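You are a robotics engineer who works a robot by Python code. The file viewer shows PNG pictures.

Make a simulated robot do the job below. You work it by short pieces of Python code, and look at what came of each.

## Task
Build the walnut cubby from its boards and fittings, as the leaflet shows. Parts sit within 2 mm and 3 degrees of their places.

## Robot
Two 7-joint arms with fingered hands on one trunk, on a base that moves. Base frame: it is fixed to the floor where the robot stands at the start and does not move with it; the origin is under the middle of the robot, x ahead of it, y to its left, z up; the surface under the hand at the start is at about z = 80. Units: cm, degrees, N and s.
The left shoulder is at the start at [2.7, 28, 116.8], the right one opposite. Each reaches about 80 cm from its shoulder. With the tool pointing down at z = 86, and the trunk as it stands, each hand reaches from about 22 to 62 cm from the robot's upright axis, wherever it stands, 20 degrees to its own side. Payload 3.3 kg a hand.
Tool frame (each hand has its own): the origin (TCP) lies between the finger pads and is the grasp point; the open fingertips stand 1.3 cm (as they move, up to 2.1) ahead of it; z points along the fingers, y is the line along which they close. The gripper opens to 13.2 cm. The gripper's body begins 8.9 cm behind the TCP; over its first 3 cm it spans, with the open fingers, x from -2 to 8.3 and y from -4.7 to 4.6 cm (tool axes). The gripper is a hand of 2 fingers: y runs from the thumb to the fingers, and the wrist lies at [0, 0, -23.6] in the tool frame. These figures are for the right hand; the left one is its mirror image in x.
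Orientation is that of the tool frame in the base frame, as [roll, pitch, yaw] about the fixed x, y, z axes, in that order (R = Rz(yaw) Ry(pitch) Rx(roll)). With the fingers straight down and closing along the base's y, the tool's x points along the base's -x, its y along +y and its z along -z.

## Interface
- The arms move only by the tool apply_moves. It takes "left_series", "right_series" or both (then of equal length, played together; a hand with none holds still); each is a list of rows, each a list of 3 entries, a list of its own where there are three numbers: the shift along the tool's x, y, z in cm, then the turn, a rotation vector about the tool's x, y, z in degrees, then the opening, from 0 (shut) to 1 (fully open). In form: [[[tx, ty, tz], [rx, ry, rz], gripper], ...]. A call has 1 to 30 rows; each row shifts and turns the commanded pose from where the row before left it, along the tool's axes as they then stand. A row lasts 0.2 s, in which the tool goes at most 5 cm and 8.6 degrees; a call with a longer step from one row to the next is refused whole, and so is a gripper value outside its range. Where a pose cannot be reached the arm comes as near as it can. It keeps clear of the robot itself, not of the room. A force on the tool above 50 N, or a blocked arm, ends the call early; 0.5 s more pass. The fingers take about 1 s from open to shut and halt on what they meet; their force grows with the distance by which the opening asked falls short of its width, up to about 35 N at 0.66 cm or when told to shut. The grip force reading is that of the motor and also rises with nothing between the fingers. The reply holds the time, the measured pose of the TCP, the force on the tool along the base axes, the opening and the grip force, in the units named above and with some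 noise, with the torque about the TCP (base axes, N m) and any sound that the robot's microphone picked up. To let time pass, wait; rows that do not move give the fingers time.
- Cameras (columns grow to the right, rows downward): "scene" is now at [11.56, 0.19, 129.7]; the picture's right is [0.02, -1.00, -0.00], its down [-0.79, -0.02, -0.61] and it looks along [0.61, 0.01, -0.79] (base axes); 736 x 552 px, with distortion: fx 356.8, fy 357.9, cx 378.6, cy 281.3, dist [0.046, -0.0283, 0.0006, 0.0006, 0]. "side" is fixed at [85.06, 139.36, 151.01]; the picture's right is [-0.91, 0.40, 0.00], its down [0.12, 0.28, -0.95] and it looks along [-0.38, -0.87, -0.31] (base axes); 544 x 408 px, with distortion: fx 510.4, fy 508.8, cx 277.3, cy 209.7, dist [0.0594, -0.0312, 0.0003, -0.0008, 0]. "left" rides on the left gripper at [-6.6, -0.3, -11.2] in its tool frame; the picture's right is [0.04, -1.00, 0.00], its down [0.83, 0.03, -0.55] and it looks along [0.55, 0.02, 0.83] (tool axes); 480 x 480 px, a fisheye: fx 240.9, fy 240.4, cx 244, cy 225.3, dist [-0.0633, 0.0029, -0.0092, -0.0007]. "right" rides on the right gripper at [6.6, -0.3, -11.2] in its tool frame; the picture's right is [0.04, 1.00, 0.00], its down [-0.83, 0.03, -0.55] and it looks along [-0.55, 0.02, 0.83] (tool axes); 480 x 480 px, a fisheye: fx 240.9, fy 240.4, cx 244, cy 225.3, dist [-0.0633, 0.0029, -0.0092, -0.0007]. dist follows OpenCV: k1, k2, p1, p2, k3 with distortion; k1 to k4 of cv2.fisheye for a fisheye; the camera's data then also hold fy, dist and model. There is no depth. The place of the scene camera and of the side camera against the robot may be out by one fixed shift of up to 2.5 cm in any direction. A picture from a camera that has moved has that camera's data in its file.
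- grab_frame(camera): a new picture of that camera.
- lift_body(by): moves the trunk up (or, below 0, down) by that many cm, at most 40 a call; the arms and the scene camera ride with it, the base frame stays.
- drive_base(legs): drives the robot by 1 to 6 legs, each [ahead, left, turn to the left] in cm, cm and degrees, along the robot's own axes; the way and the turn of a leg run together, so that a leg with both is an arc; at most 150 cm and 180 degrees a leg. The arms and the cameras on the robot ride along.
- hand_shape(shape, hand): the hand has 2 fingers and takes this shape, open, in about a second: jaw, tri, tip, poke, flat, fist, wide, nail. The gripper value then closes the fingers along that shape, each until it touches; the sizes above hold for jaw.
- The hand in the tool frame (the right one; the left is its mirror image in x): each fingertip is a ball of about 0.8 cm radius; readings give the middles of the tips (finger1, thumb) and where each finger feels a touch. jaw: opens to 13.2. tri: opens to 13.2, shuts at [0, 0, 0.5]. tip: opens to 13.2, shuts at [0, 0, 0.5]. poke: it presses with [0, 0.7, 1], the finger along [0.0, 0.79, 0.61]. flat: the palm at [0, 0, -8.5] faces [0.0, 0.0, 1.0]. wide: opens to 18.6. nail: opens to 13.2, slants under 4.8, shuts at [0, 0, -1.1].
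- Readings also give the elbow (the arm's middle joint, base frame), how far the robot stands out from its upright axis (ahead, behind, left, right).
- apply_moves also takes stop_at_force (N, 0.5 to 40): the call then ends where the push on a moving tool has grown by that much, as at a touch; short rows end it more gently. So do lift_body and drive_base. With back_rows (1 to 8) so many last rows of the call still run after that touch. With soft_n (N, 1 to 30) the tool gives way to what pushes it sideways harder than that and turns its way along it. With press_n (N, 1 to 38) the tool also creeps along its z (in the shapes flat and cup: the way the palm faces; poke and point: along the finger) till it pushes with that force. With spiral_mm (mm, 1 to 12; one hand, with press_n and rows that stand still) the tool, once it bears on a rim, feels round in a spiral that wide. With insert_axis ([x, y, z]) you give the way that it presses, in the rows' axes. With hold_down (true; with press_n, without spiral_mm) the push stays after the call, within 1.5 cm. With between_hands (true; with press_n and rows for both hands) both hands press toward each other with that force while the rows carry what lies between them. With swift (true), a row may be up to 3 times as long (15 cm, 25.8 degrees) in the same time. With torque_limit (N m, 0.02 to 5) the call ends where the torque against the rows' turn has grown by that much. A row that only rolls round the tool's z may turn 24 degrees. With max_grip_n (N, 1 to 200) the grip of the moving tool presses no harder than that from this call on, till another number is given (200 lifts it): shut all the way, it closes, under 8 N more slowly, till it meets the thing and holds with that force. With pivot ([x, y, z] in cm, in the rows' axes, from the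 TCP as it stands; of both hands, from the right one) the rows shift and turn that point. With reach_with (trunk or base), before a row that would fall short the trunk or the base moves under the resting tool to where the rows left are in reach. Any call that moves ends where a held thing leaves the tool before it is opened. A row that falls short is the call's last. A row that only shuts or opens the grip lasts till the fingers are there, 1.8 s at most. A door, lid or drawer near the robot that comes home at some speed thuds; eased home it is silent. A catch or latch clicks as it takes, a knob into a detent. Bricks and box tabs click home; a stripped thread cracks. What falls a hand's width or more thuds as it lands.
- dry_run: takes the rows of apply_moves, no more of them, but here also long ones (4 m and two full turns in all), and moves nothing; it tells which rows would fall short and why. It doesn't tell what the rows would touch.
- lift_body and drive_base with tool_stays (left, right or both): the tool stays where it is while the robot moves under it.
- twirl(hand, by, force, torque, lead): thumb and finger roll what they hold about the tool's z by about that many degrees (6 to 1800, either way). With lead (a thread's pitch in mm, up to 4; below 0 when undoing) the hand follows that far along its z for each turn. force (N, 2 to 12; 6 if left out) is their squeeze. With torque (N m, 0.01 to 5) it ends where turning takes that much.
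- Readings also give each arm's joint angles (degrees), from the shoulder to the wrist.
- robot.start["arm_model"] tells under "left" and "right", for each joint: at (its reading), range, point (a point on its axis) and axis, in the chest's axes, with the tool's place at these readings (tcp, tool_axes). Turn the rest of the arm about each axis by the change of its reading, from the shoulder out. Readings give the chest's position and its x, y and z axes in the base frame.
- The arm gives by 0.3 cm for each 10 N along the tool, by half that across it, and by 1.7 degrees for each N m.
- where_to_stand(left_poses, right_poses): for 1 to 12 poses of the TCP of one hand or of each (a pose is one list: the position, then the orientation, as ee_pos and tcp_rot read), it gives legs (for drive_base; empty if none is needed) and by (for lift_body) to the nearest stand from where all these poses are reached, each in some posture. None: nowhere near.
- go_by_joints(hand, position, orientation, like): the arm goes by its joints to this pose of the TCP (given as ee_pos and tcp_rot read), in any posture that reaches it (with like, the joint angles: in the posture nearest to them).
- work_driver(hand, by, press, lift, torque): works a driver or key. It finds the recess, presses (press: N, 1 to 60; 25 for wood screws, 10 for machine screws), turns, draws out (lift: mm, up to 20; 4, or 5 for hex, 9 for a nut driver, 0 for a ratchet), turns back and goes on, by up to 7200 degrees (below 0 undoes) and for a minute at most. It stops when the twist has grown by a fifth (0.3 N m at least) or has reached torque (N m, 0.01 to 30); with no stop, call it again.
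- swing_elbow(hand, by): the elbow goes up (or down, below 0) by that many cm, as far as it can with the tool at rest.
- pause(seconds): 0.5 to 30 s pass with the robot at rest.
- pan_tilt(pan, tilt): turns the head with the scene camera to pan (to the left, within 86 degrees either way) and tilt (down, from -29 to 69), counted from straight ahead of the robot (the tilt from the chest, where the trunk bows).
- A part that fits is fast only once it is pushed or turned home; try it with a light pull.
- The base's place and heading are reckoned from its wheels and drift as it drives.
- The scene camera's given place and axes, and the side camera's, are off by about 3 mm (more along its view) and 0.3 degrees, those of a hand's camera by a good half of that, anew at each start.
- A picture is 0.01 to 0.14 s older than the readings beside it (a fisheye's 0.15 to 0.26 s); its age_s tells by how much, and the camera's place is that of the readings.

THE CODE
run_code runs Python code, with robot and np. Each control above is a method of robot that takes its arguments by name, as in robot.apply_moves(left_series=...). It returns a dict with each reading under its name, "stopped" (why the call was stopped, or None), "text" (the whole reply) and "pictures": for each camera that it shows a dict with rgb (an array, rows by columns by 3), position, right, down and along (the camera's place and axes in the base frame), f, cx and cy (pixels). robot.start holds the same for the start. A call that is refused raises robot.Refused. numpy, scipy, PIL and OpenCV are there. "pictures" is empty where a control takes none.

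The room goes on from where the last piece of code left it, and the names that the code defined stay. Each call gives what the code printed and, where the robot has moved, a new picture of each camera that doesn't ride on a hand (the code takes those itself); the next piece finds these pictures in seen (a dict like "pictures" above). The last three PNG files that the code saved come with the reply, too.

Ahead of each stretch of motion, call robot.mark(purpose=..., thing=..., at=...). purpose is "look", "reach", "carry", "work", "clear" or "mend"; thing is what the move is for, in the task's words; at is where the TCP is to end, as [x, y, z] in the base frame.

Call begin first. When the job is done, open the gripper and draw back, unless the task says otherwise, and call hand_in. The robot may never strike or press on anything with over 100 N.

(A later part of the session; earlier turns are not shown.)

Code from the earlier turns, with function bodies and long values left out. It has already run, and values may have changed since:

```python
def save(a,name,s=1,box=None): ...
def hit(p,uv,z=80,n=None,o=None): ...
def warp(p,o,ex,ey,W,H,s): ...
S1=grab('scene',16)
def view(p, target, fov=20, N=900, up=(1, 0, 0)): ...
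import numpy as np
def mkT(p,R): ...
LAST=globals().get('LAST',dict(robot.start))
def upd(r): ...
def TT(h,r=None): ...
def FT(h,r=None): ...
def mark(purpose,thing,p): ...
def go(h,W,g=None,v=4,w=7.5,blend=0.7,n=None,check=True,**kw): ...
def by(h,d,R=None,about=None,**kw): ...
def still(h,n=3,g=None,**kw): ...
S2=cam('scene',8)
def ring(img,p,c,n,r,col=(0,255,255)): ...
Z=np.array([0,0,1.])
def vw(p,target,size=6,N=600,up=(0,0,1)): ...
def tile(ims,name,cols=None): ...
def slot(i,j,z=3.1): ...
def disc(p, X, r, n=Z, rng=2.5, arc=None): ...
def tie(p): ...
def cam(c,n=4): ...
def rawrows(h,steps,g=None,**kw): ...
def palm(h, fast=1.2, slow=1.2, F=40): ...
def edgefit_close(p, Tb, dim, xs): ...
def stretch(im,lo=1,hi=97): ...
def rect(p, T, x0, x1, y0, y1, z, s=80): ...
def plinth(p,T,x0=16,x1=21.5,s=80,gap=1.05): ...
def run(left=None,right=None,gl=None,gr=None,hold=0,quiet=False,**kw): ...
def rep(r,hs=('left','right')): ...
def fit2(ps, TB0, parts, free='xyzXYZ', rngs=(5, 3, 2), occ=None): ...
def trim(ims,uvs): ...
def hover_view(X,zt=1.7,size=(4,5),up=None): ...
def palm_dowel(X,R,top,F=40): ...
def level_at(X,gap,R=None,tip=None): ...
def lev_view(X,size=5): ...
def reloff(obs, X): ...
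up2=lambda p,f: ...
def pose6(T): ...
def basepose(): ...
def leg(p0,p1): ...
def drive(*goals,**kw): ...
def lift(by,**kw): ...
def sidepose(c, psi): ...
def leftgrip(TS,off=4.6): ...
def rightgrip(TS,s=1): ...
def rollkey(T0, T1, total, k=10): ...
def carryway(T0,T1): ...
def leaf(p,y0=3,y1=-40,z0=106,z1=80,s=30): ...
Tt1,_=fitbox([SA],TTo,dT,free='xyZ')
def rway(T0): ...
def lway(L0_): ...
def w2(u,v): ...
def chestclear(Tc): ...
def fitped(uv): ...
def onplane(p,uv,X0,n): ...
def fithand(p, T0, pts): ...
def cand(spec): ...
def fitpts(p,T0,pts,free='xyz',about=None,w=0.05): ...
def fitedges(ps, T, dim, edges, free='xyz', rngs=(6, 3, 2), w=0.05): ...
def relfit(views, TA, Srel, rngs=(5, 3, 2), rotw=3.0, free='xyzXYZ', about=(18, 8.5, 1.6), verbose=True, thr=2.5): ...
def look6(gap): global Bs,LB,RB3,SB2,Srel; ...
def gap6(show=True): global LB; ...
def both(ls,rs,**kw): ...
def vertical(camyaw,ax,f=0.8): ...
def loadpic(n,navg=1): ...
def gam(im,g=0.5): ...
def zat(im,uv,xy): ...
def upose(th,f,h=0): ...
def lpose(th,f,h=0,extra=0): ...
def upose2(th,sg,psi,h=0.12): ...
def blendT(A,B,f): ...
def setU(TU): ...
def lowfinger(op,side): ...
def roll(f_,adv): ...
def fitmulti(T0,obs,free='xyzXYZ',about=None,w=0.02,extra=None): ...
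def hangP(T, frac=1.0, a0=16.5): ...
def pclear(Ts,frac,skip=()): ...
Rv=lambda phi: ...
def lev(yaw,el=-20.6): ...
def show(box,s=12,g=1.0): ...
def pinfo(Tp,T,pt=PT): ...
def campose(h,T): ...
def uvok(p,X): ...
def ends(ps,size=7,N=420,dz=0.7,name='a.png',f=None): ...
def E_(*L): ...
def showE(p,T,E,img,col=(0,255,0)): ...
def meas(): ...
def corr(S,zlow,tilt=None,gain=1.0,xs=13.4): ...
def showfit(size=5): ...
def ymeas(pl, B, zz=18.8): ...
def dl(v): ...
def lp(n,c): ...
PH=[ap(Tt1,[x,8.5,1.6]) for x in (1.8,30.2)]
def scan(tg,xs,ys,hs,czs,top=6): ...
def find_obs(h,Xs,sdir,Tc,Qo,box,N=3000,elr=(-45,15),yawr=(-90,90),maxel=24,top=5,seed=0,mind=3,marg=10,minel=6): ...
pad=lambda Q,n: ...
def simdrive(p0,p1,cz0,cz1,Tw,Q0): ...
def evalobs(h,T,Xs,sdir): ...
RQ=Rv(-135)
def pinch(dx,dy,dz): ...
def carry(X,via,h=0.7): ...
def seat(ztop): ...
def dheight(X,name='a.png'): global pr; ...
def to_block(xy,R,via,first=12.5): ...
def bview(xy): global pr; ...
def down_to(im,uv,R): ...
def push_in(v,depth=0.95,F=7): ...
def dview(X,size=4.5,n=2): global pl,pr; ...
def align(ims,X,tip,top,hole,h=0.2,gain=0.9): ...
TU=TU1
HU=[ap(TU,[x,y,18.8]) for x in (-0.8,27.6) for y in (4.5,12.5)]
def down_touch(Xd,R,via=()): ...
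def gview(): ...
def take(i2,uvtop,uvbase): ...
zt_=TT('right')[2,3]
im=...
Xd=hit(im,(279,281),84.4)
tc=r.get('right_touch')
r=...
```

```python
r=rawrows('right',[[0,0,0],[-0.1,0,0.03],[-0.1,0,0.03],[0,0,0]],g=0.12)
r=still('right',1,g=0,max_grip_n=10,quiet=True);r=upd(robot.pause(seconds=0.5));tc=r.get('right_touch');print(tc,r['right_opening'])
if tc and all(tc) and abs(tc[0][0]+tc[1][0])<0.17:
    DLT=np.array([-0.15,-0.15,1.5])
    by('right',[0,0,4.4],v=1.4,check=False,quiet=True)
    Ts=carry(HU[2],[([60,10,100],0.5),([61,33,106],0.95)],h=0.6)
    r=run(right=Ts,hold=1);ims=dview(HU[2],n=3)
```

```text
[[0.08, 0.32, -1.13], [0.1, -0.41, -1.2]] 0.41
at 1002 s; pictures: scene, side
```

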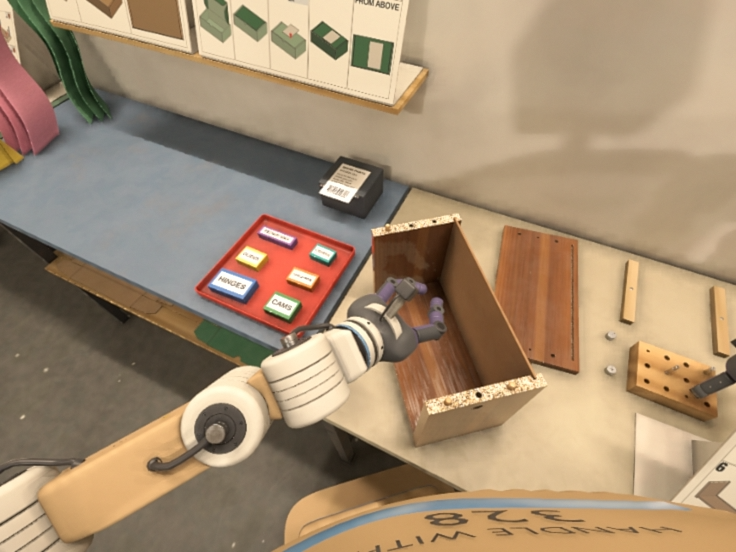

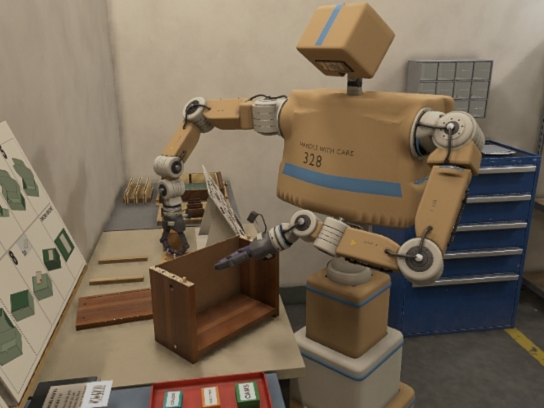

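```python
DLT=np.array([-0.05,-0.15,1.5])
by('right',[0,0,4.4],v=1.4,check=False,quiet=True)
Ts=carry(HU[2],[([60,10,100],0.5),([61,33,106],0.95)],h=0.6)
r=run(right=Ts,hold=1);ims=dview(HU[2],n=3)
```

```text
sim right n 19 err 0.0@16 clear 4.9 bolt2@0 margin 1 j5@7 qend [ 101.    9. -114.   55.  -78.   21.  -42.]
held {'bolt1': (4.0, 0), 'bolt2': (5.8, 0), 'Ul': (0.6, 16), 'Uback': (2.8, 14)}
arm-arm 11.4@18
every row is in reach
t 1008.7 stopped: None chest z 130.8 {'right_touch': [[0.08, 0.19, -1.2], [0.05, -0.38, -1.15]]}
  right p [ 57.54  43.33 101.92] z [0.004, 0.001, -1.0] y [-0.799, -0.602, -0.003] F [-0.7 -0.8 -0.2] M [-0.01 -0.   -0.01] open 0.39 gf 9.7 tips [[-0.01, 0.89, -1.05], [0.04, -1.04, -1.22]] q [105, 10, -121, 64, -70, 25, -35]
at 1009 s; pictures: scene, side, a.png
```

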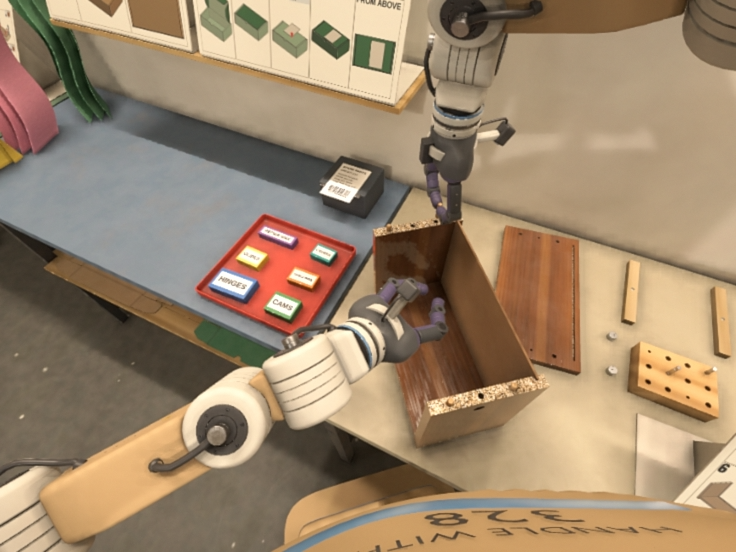

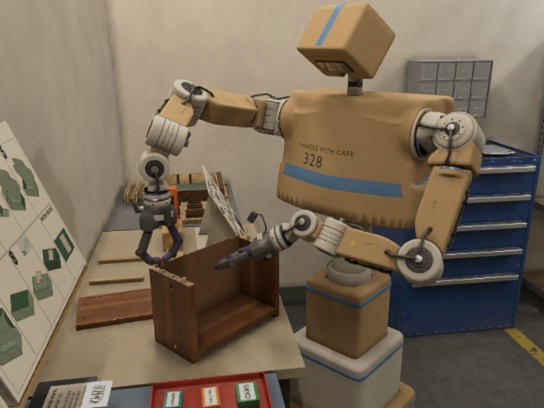

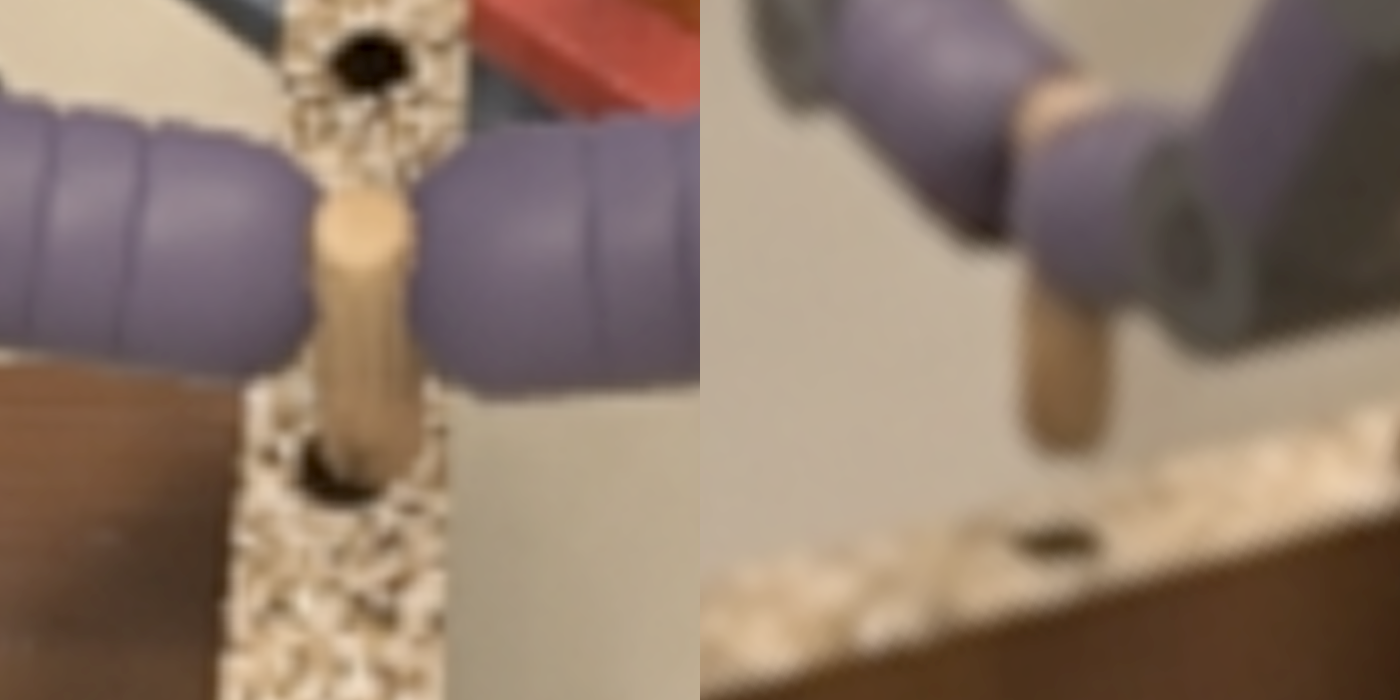

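```python
T1=align(ims,HU[2],[(373,443),(364,443)],[(363,232),(362,102)],[(343,465),(355,543)],h=0.25,gain=0)
T=TT('right');v=T[:3,:3].T@(T1[:3,3]-T[:3,3]);v[:2]*=0.85;print(v)
r=rawrows('right',[v*0.5,v*0.35,v*0.15,[0,0,0]]);print(TT('right')[:3,3]-T[:3,3],r.get('right_touch'),r['right_opening'])
ims=dview(HU[2],n=3)
```

```text
offset [-0.31  0.02 -0.75] res [ 0.01 -0.01  0.01  0.01]
offset [-0.05 -0.02  2.87] res [ 0.02 -0.02  0.03  0.01]
tilt [-0.  0.  0.]
[-0.18  0.2   0.5 ]
[-0.25 -0.   -0.5 ] [[0.1, 0.34, -1.25], [0.07, -0.44, -1.15]] 0.39
at 1010 s; pictures: scene, side, a.png
```

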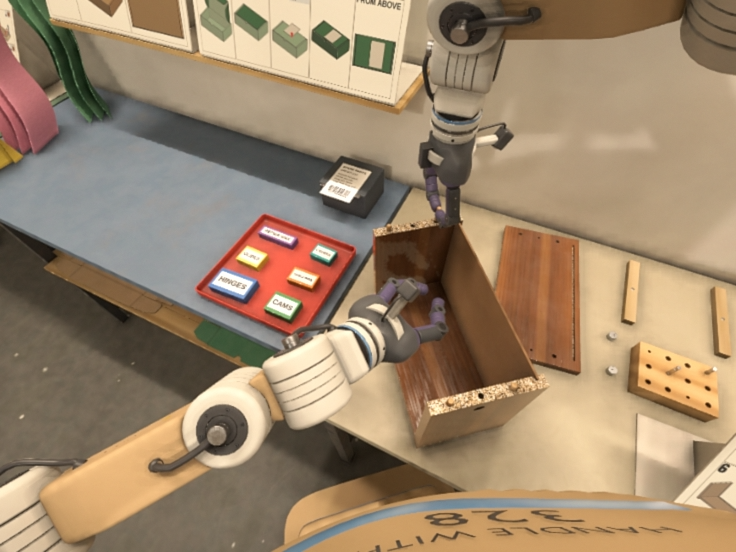

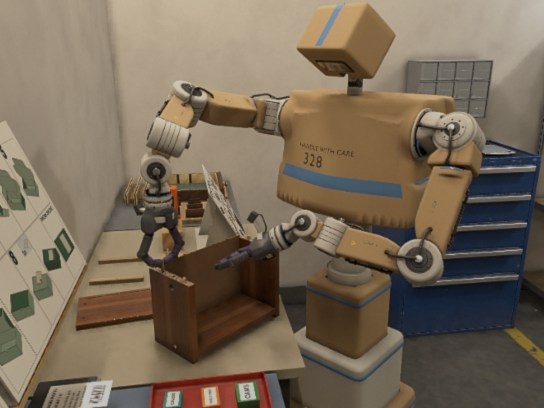

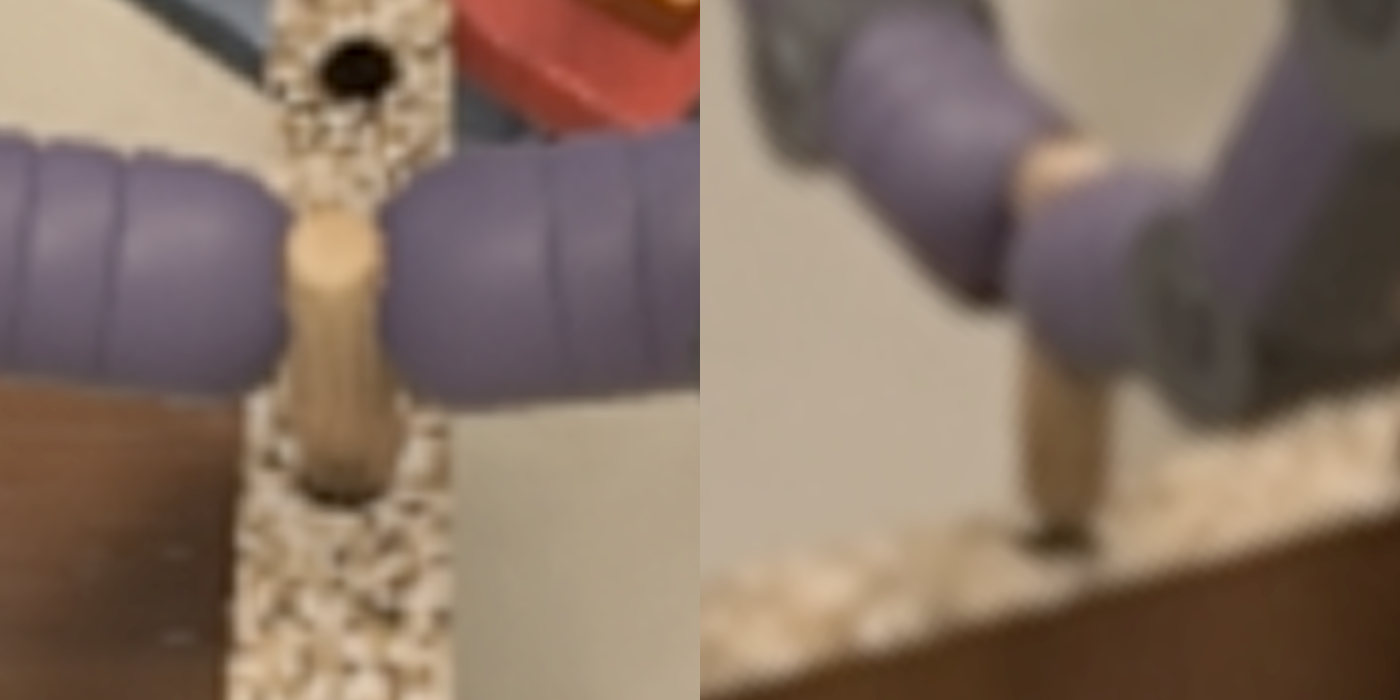

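```python
d=reloff([(ims[0],(348,460),(343,465)),(ims[1],(363,514),(357,545))],HU[2]+0.1*Z)
T=TT('right');v=T[:3,:3].T@d;print(v);z0=T[2,3]
mark("work","dowel",HU[2]+0.6*Z)
r=rawrows('right',[[v[0]*.85,v[1]*.85,0.06],[0,0,0.03]]+[[0,0,0.1]]*8,stop_at_force=4)
print('went',round(z0-TT('right')[2,3],2),'F',FT('right')[0].round(1),r['stopped'] and 'stopped',r.get('right_touch'),r['right_opening'],TT('right')[:3,3].round(2))
ims=dview(HU[2],n=3)
```

```text
offset [-0.08  0.04 -0.24] res [-0.  0. -0. -0.]
[-0.08  0.04  0.24]
went 0.44 F [ 1.2  1.4 -1.2] stopped [[0.15, 0.31, -1.05], [0.18, -0.51, -1.11]] 0.39 [ 57.14  43.37 100.98]
at 1012 s; pictures: scene, side, a.png
```

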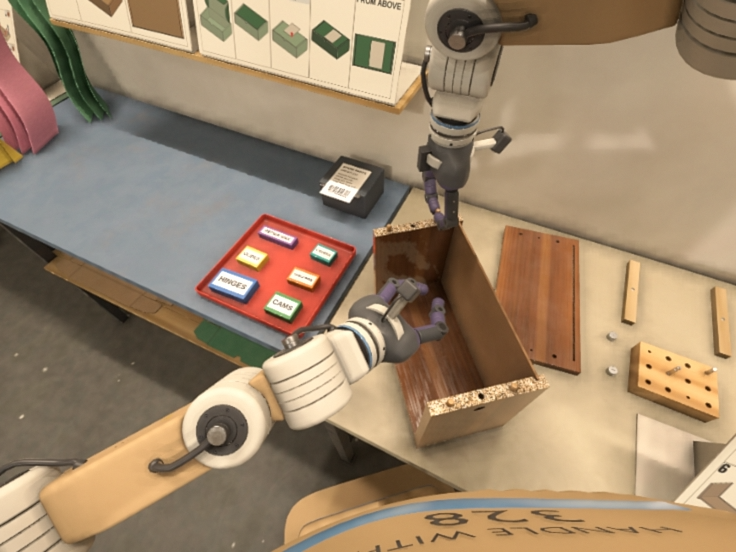

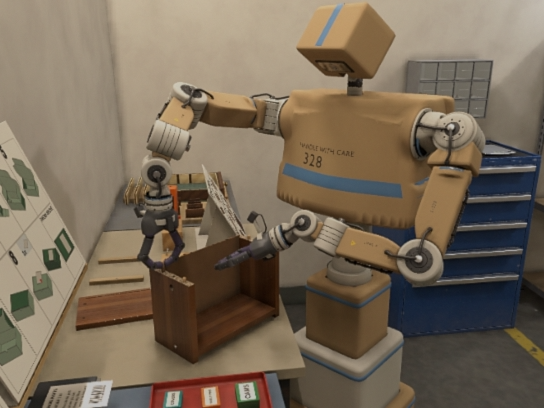

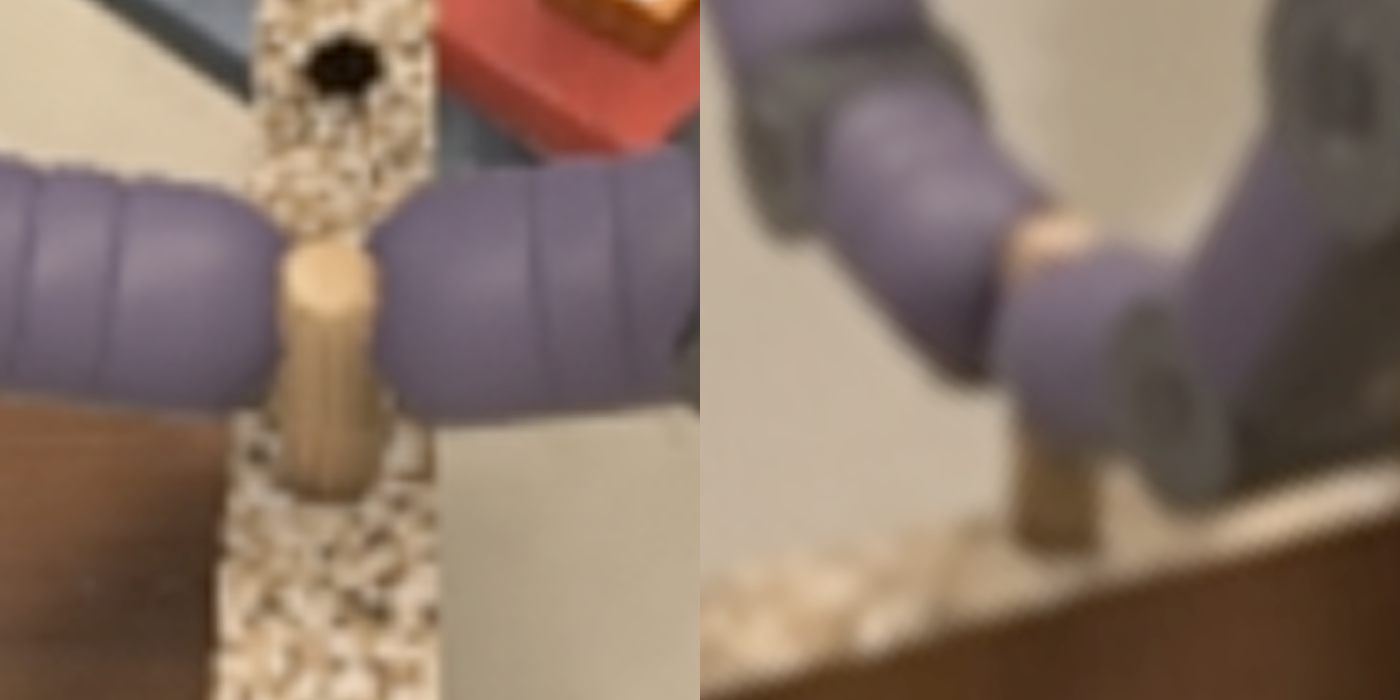

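```python
import inspect
import os
mark("work","dowel in the far side board's top edge",np.array([HU[2][0],HU[2][1],92.0]))
r=rawrows('right',[[0,0,0.1]]*3,stop_at_force=7);print(TT('right')[:3,3].round(2),FT('right')[0].round(1),r['stopped'])
p=seat(102.5)
im=vw(p,np.array([HU[2][0],HU[2][1],101.5]),10,700);save(gam(im,0.75),'a.png')
```

```text
[ 57.15  43.47 100.96] [ 0.4 -0.9  4.5] None
ready [57.05 43.36 94.22] [0.  0.  0.1]
at 1016 s; pictures: scene, side, a.png
```

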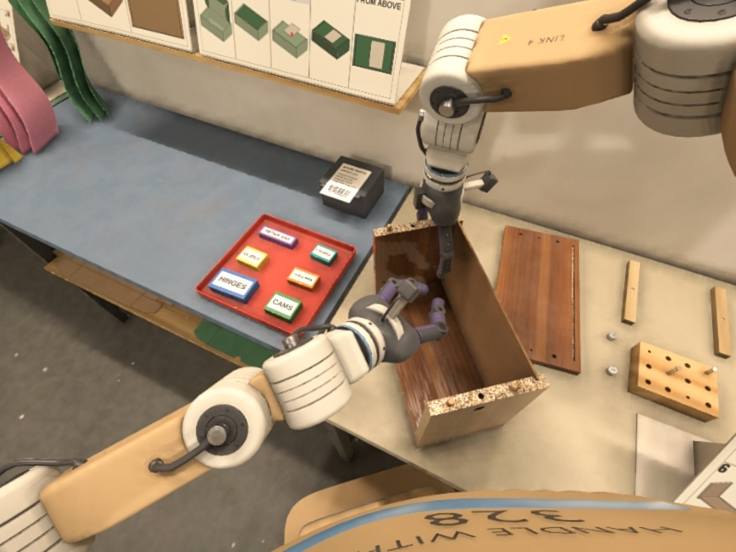

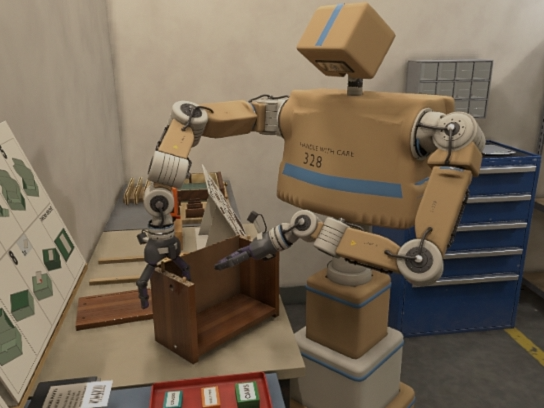

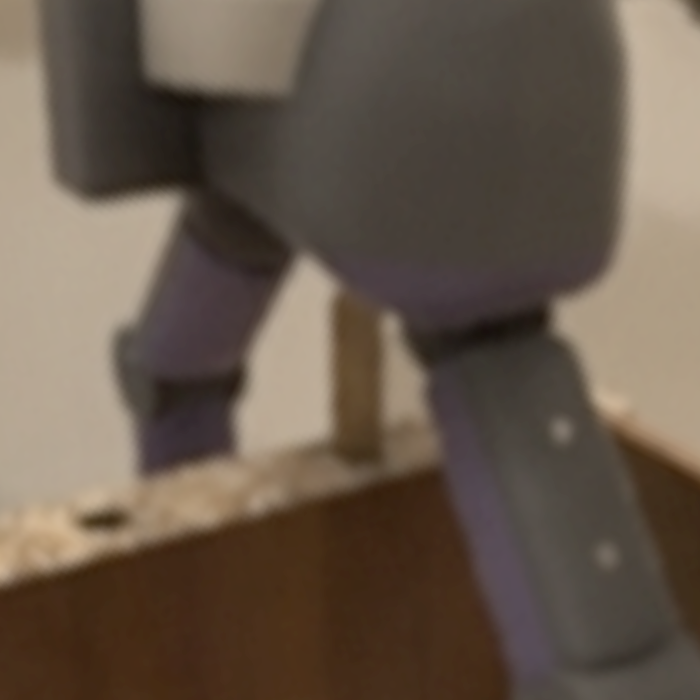

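```python
r=palm('right',fast=2.2,slow=2.0,F=40)
p=cam('left',2);im=vw(p,np.array([HU[2][0],HU[2][1],101.0]),10,700);save(gam(im,0.75),'a.png')
```

```text
went 2.35 p [57.58 43.84 91.87] F [0.8 1.3 6.1] [-0.01  0.03 -0.01] stopped in row 27 (right hand): the force on the tool changed by as much as was asked; the commanded pose now lies on the row's line, as far along as the tool got
at 1022 s; pictures: scene, side, a.png
```

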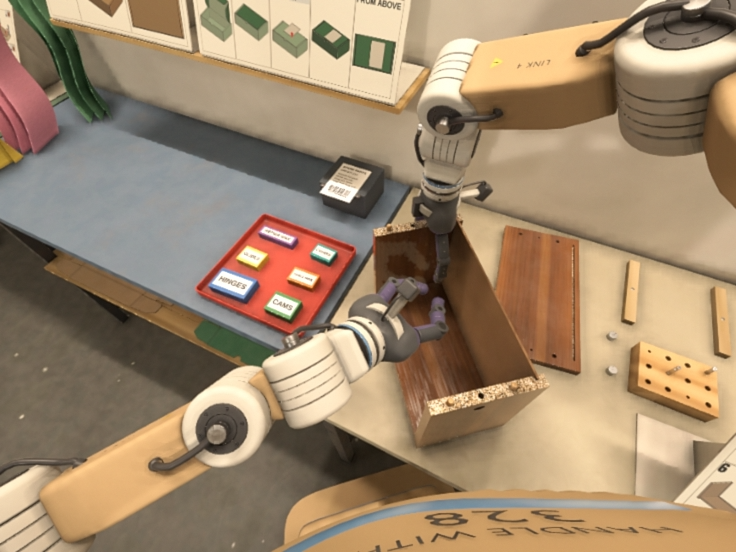

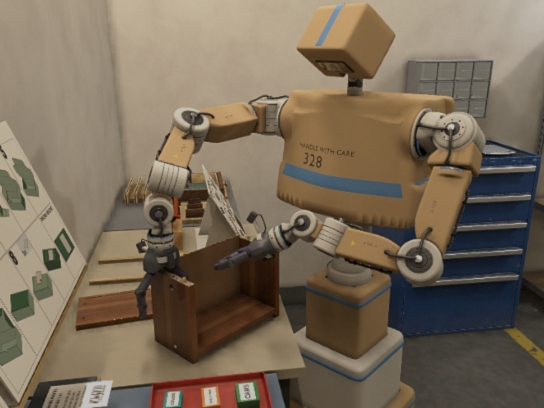

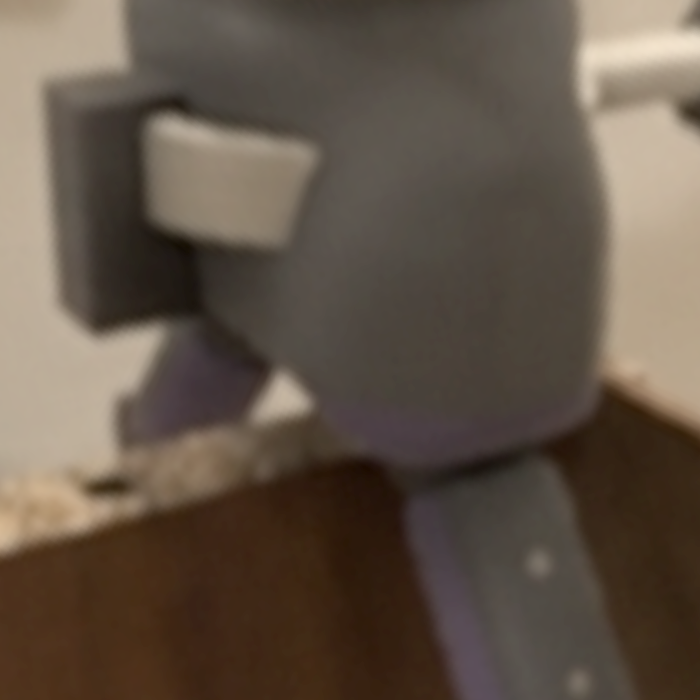

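```python
print(sorted(os.listdir('pics'))[:400])
ps=cam('scene',4)
im=vw(ps,np.array([62,10,81.]),50,1000);save(im,'a.png')
print(Tt1.round(2),PH,HU,TU.round(3))
print(rep(LAST))
```

```text
'050_side.png', '051_side.json', '051_side.png', '052_side.json', '052_side.png', '053_side.json', '053_side.png', '054_side.json', '054_side.png', '055_side.json', '055_side.png', '056_side.json', '056_side.png', '057_side.json', '057_side.png', '058_side.json', '058_side.png', '059_side.json', '059_side.png', '062_scene.json', '062_scene.png', '062_side.json', '062_side.png', '066_scene.json', '066_scene.png', '067_scene.json', '067_scene.png', '068_scene.json', '068_scene.png', '069_scene.json', '069_scene.png', '070_scene.json', '070_scene.png', '071_scene.json', '071_scene.png', '072_scene.json', '072_scene.png', '073_scene.json', '073_scene.png', '074_side.json', '074_side.png', '075_side.json', '075_side.png', '076_side.json', '076_side.png', '077_side.json', '077_side.png', '078_side.json', '078_side.png', '079_side.json', '079_side.png', '080_side.json', '080_side.png', '081_side.json', '081_side.png', '082_left.json', '082_left.png', '083_left.json', '083_left.png', '084_left.json', '084_left.png', '085_left.json', '085_left.png', '086_left.json', '086_left.png', '087_left.json', '087_left.png', '088_right.json', '088_right.png', '089_right.json', '089_right.png', '090_right.json', '090_right.png', '091_right.json', '091_right.png', '092_right.json', '092_right.png', '093_right.json', '093_right.png', '094_scene.json', '094_scene.png', '094_side.json', '094_side.png', '097_scene.json', '097_scene.png', '097_side.json', '097_side.png', '1000_scene.json', '1000_scene.png', '1001_scene.json', '1001_scene.png', '1001_side.json', '1001_side.png', '1002_scene.json', '1002_scene.png',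 '1003_scene.json', '1003_scene.png', '1004_scene.json', '1004_scene.png', '1005_scene.json', '1005_scene.png', '1006_scene.json', '1006_scene.png', '1007_scene.json', '1007_scene.png', '1008_side.json', '1008_side.png', '1009_side.json', '1009_side.png', '100_left.json', '100_left.png', '1010_side.json', '1010_side.png', '1011_side.json', '1011_side.png', '1012_side.json', '1012_side.png', '1013_side.json', '1013_side.png', '1014_side.json', '1014_side.png', '1015_side.json', '1015_side.png', '1016_left.json', '1016_left.png', '1017_left.json', '1017_left.png', '1018_left.json', '1018_left.png', '101_left.json', '101_left.png', '1020_scene.json', '1020_scene.png', '1020_side.json', '1020_side.png', '1022_scene.json', '1022_scene.png', '1023_scene.json', '1023_scene.png', '1024_scene.json', '1024_scene.png', '1025_scene.json', '1025_scene.png', '1026_scene.json', '1026_scene.png', '1027_scene.json', '1027_scene.png', '1028_side.json', '1028_side.png', '1029_side.json', '1029_side.png', '102_left.json', '102_left.png', '1030_side.json', '1030_side.png', '1031_side.json', '1031_side.png', '1032_side.json', '1032_side.png', '1033_side.json', '1033_side.png', '1034_right.json', '1034_right.png', '1035_right.json', '1035_right.png', '1036_right.json', '1036_right.png', '1037_right.json', '1037_right.png', '1038_right.json', '1038_right.png', '1039_right.json', '1039_right.png', '103_left.json', '103_left.png', '1040_left.json', '1040_left.png', '1041_left.json', '1041_left.png', '1042_scene.json', '1042_scene.png', '1042_side.json', '1042_side.png', '1044_right.json', '1044_right.png', '1045_right.json', '1045_right.png', '1046_right.json', '1046_right.png', '1047_right.json', '1047_right.png', '1048_right.json', '1048_right.png', '1049_right.json', '1049_right.png', '104_scene.json',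 '104_scene.png', '1050_right.json', '1050_right.png', '1051_right.json', '1051_right.png', '1052_scene.json', '1052_scene.png', '1053_scene.json', '1053_scene.png', '1054_scene.json', '1054_scene.png', '1055_scene.json', '1055_scene.png', '1056_scene.json', '1056_scene.png', '1057_scene.json', '1057_scene.png', '1058_scene.json', '1058_scene.png', '1059_scene.json', '1059_scene.png', '105_scene.json', '105_scene.png', '1060_scene.json', '1060_scene.png', '1060_side.json', '1060_side.png', '1061_side.json', '1061_side.png', '1062_side.json', '1062_side.png', '1063_side.json', '1063_side.png', '1064_side.json', '1064_side.png', '1065_side.json', '1065_side.png', '1066_side.json', '1066_side.png', '1067_side.json', '1067_side.png', '1068_side.json', '1068_side.png', '106_scene.json', '106_scene.png', '1071_right.json', '1071_right.png', '1072_right.json', '1072_right.png', '1073_right.json', '1073_right.png', '1074_right.json', '1074_right.png', '1075_right.json', '1075_right.png', '1076_right.json', '1076_right.png', '1077_scene.json', '1077_scene.png', '1078_scene.json', '1078_scene.png', '1079_scene.json', '1079_scene.png', '107_scene.json', '107_scene.png', '1080_scene.json', '1080_scene.png', '1081_scene.json', '1081_scene.png', '1082_scene.json', '1082_scene.png', '1083_scene.json', '1083_scene.png', '1083_side.json', '1083_side.png', '1085_right.json', '1085_right.png', '1086_right.json', '1086_right.png', '1087_right.json', '1087_right.png', '1088_right.json', '1088_right.png', '1089_right.json', '1089_right.png', '108_scene.json', '108_scene.png', '108_side.json', '108_side.png', '1090_right.json', '1090_right.png', '1091_scene.json', '1091_scene.png', '1092_scene.json', '1092_scene.png']
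[[ 0.99 -0.11  0.   50.45]
 [ 0.11  0.99  0.   11.97]
 [ 0.    0.    1.   80.  ]
 [ 0.    0.    0.    1.  ]] [array([51.27, 20.62, 81.6 ]), array([79.48, 23.87, 81.6 ])] [array([ 34.69,  26.31, 100.  ]), array([ 29.86,  32.68, 100.  ]), array([ 57.33,  43.46, 100.  ]), array([ 52.5 ,  49.83, 100.  ])] [[ 0.8  -0.6   0.   38.05]
 [ 0.6   0.8   0.   23.2 ]
 [ 0.    0.    1.   81.2 ]
 [ 0.    0.    0.    1.  ]]
t 1021.5 stopped: stopped in row 27 (right hand): the force on the tool changed by as much as was asked; the commanded pose now lies on the row's line, as far along as the tool got chest z 130.78 {'arm_model': {'left': {'at': [142.33, 13.04, -118.53, 83.72, -83.74, 49.59, -119.34], 'range': [[-66.0, 170.0], [-23.0, 147.0], [-147.0, 147.0], [2.0, 144.0], [-84.0, 84.0], [-115.0, 115.0], [-172.0, 172.0]], 'point': [[1.57, 21.41, 0.09], [1.57, 28.02, 0.09], [6.75, 29.99, 6.84], [20.24, 32.16, 22.23], [32.87, 16.71, 23.5], [37.75, 19.34, 19.1], [37.97, 19.34, 13.6]], 'axis': [[0.0, -1.0, 0.0], [-0.7938, 0.0, 0.6082], [-0.5925, -0.2256, -0.7733], [0.6319, 0.4653, -0.6199], [-0.5343, -0.3178, -0.7833], [-0.4892, 0.8719, -0.0201], [-0.0401, 0.0005, 0.9992]], 'slides': [False, False, False, False, False, False, False], 'tcp': [38.7, 19.33, -4.52], 'tool_axes': [[-0.9992, 0.0005, -0.0401], [0.0005, 1.0, -0.0005], [0.0401, -0.0005, -0.9992]]}, 'right': {'at': [148.1, 13.43, -116.16, 89.38, -83.73, 53.82, 65.8], 'range': [[-66.0, 170.0], [-23.0, 147.0], [-147.0, 147.0], [2.0, 144.0], [-84.0, 84.0], [-115.0, 115.0], [-172.0, 172.0]], 'point': [[1.57, -21.42, 0.08], [1.57, -28.02, 0.08], [6.04, -30.05, 7.31], [17.82, -32.32, 24.03], [28.96, -15.77, 25.48], [34.33, -18.11, 21.52], [34.55, -18.11, 16.02]], 'axis': [[0.0, -1.0, 0.0], [0.8509, 0.0, -0.5253], [0.5109, -0.2323, 0.8276],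 [-0.71, 0.4288, 0.5586], [0.5056, -0.2418, 0.8282], [0.4097, 0.9121, 0.0161], [0.0401, -0.0003, -0.9992]], 'slides': [False, False, False, False, False, False, False], 'tcp': [35.28, -18.12, -2.1], 'tool_axes': [[-0.9992, 0.0001, -0.0401], [0.0001, 1.0, -0.0003], [0.0401, -0.0003, -0.9992]]}}, 'left_touch': [[0.0, 0.5, 0.35], [-0.06, 0.16, 0.32]], 'left_mean force': [-0.31, 0.05, 0.16], 'right_mean force': [-0.23, 0.03, -0.12], 'right_touch': [[0.1, 0.33, -0.92], [0.1, -0.51, -1.06]], 'heard': 'thud', 'the left tool went since the first touch': [0.09, 0.11, -0.66], 'turned': 0.0, 'cut short': 'leg 1'}
  left p [43.41 39.8  99.28] z [0.846, -0.272, -0.459] y [0.37, 0.919, 0.136] F [ 1.  -0.2 -0.4] M [-0.03 -0.02  0.  ] open 1.3 gf 0.1 tips [[-0.06, 1.52, 0.61], [0.0, -1.53, 0.52]] q [32, 7, -75, 103, -3, -47, 119]
  right p [57.58 43.84 91.87] z [0.017, 0.012, -1.0] y [-0.803, -0.596, -0.021] F [0.8 1.3 6.1] M [-0.01  0.03 -0.01] open 9.65 gf 0.0 tips [[-0.03, 5.75, 0.47], [-0.08, -5.74, 0.46]] q [92, 8, -124, 56, -61, 18, -35]
None
at 1022 s; pictures: a.png
```

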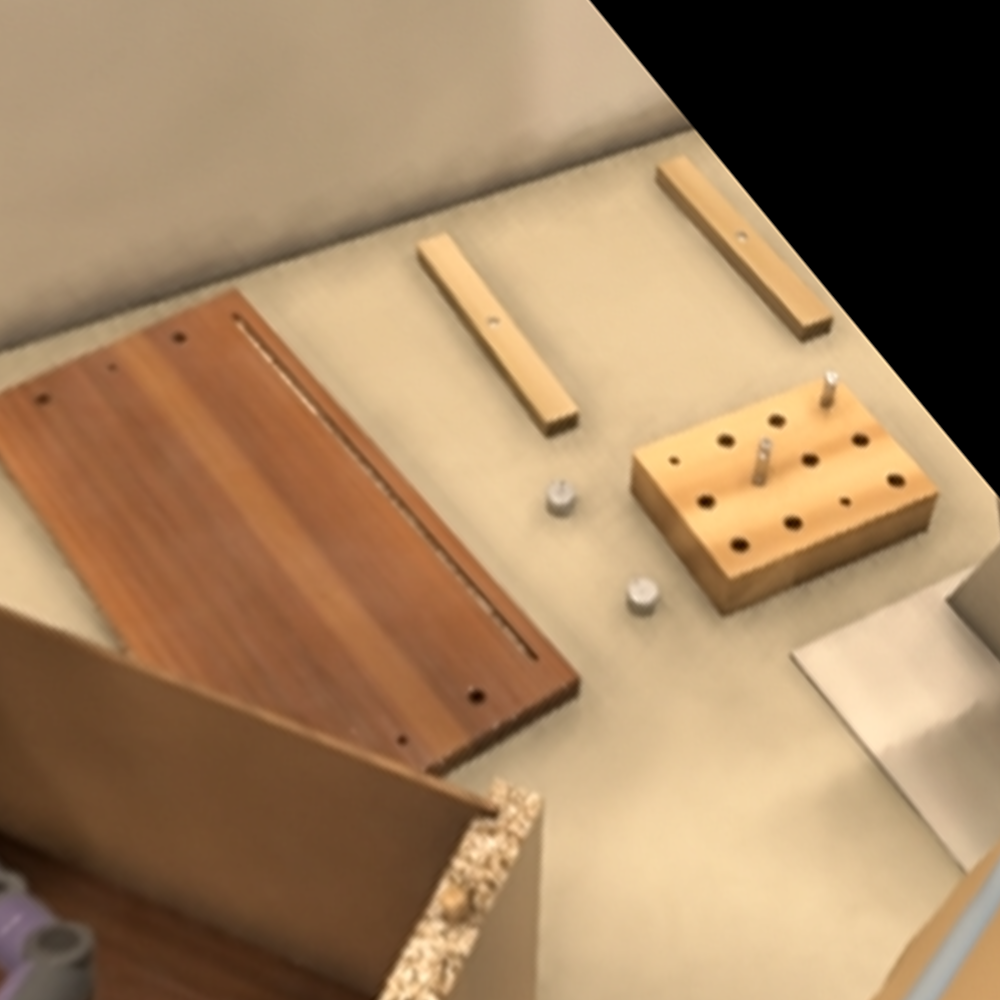

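```python
import json
L=sorted([f for f in os.listdir('pics') if f.endswith('.json')],key=lambda s:int(s.split('_')[0]))
print(L[:60])
print(json.load(open('pics/'+L[0])))
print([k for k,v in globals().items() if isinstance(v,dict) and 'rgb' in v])
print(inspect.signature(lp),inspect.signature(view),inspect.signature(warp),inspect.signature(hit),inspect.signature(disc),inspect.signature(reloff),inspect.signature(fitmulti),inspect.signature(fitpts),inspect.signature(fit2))
```

```text
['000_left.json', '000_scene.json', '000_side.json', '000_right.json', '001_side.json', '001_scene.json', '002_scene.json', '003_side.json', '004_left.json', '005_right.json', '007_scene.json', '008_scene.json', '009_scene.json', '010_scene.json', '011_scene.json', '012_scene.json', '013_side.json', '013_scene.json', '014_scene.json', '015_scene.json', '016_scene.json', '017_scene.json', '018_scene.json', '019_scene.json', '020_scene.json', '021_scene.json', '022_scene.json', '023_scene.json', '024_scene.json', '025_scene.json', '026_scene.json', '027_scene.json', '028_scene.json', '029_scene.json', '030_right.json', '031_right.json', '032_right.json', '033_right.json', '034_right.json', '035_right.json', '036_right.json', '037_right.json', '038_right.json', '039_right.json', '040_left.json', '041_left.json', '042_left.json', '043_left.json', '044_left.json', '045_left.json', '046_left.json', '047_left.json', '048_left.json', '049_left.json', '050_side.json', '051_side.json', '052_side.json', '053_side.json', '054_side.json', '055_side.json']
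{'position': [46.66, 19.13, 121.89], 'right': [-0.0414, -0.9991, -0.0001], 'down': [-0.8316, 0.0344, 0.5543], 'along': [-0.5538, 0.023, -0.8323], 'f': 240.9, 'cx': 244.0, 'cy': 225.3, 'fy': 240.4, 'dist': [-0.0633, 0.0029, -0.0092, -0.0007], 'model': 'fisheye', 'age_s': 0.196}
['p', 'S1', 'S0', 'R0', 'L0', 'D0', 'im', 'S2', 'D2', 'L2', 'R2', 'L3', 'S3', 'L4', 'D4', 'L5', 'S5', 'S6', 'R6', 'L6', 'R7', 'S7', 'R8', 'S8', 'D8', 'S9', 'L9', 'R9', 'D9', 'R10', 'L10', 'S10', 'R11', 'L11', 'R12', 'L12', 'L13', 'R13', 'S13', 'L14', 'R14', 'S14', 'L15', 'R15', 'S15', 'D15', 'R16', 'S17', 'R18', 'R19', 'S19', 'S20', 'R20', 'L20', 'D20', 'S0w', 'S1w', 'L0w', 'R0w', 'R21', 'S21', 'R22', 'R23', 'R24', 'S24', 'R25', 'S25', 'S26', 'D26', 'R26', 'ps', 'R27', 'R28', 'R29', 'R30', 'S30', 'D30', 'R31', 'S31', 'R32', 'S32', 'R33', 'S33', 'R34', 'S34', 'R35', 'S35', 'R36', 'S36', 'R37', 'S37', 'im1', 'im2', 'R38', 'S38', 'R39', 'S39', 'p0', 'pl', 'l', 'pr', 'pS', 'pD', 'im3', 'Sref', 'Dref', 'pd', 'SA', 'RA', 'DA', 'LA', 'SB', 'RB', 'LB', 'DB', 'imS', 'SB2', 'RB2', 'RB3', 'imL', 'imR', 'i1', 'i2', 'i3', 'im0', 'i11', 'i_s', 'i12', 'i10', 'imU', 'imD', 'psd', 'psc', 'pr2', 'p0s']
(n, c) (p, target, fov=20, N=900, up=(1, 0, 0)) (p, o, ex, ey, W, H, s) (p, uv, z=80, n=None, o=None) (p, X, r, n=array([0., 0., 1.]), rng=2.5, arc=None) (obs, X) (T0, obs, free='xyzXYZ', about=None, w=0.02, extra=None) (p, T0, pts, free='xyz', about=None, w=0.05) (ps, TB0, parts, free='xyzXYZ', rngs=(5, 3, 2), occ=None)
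at 1022 s; pictures: none, as the robot has not moved
```

```python
ims=[globals()[k] for k in ['S0','S1','S2','S3']]
for k in ['S0','S1','S2','S3','R0','R2']: print(k,np.round(globals()[k]['position'],1),np.round(globals()[k]['along'],2))
a=view(S1,[38,-18.5,95],75,1100);save(a,'a.png')
a=view(S2,[38,-18.5,95],75,1100);save(a,'b.png')
```

```text
S0 [ 11.6   0.2 129.7] [ 0.61  0.01 -0.79]
S1 [  9.8  -6.2 130.4] [ 0.51 -0.43 -0.74]
S2 [ 19.3  20.  128.6] [ 0.6   0.14 -0.79]
S3 [ 19.4  20.  128.6] [ 0.6   0.14 -0.79]
R0 [ 30.2 -18.4 124.4] [ 0.55  0.02 -0.83]
R2 [ 41.2   4.6 124.4] [ 0.53  0.14 -0.83]
at 1022 s; pictures: a.png, b.png
```

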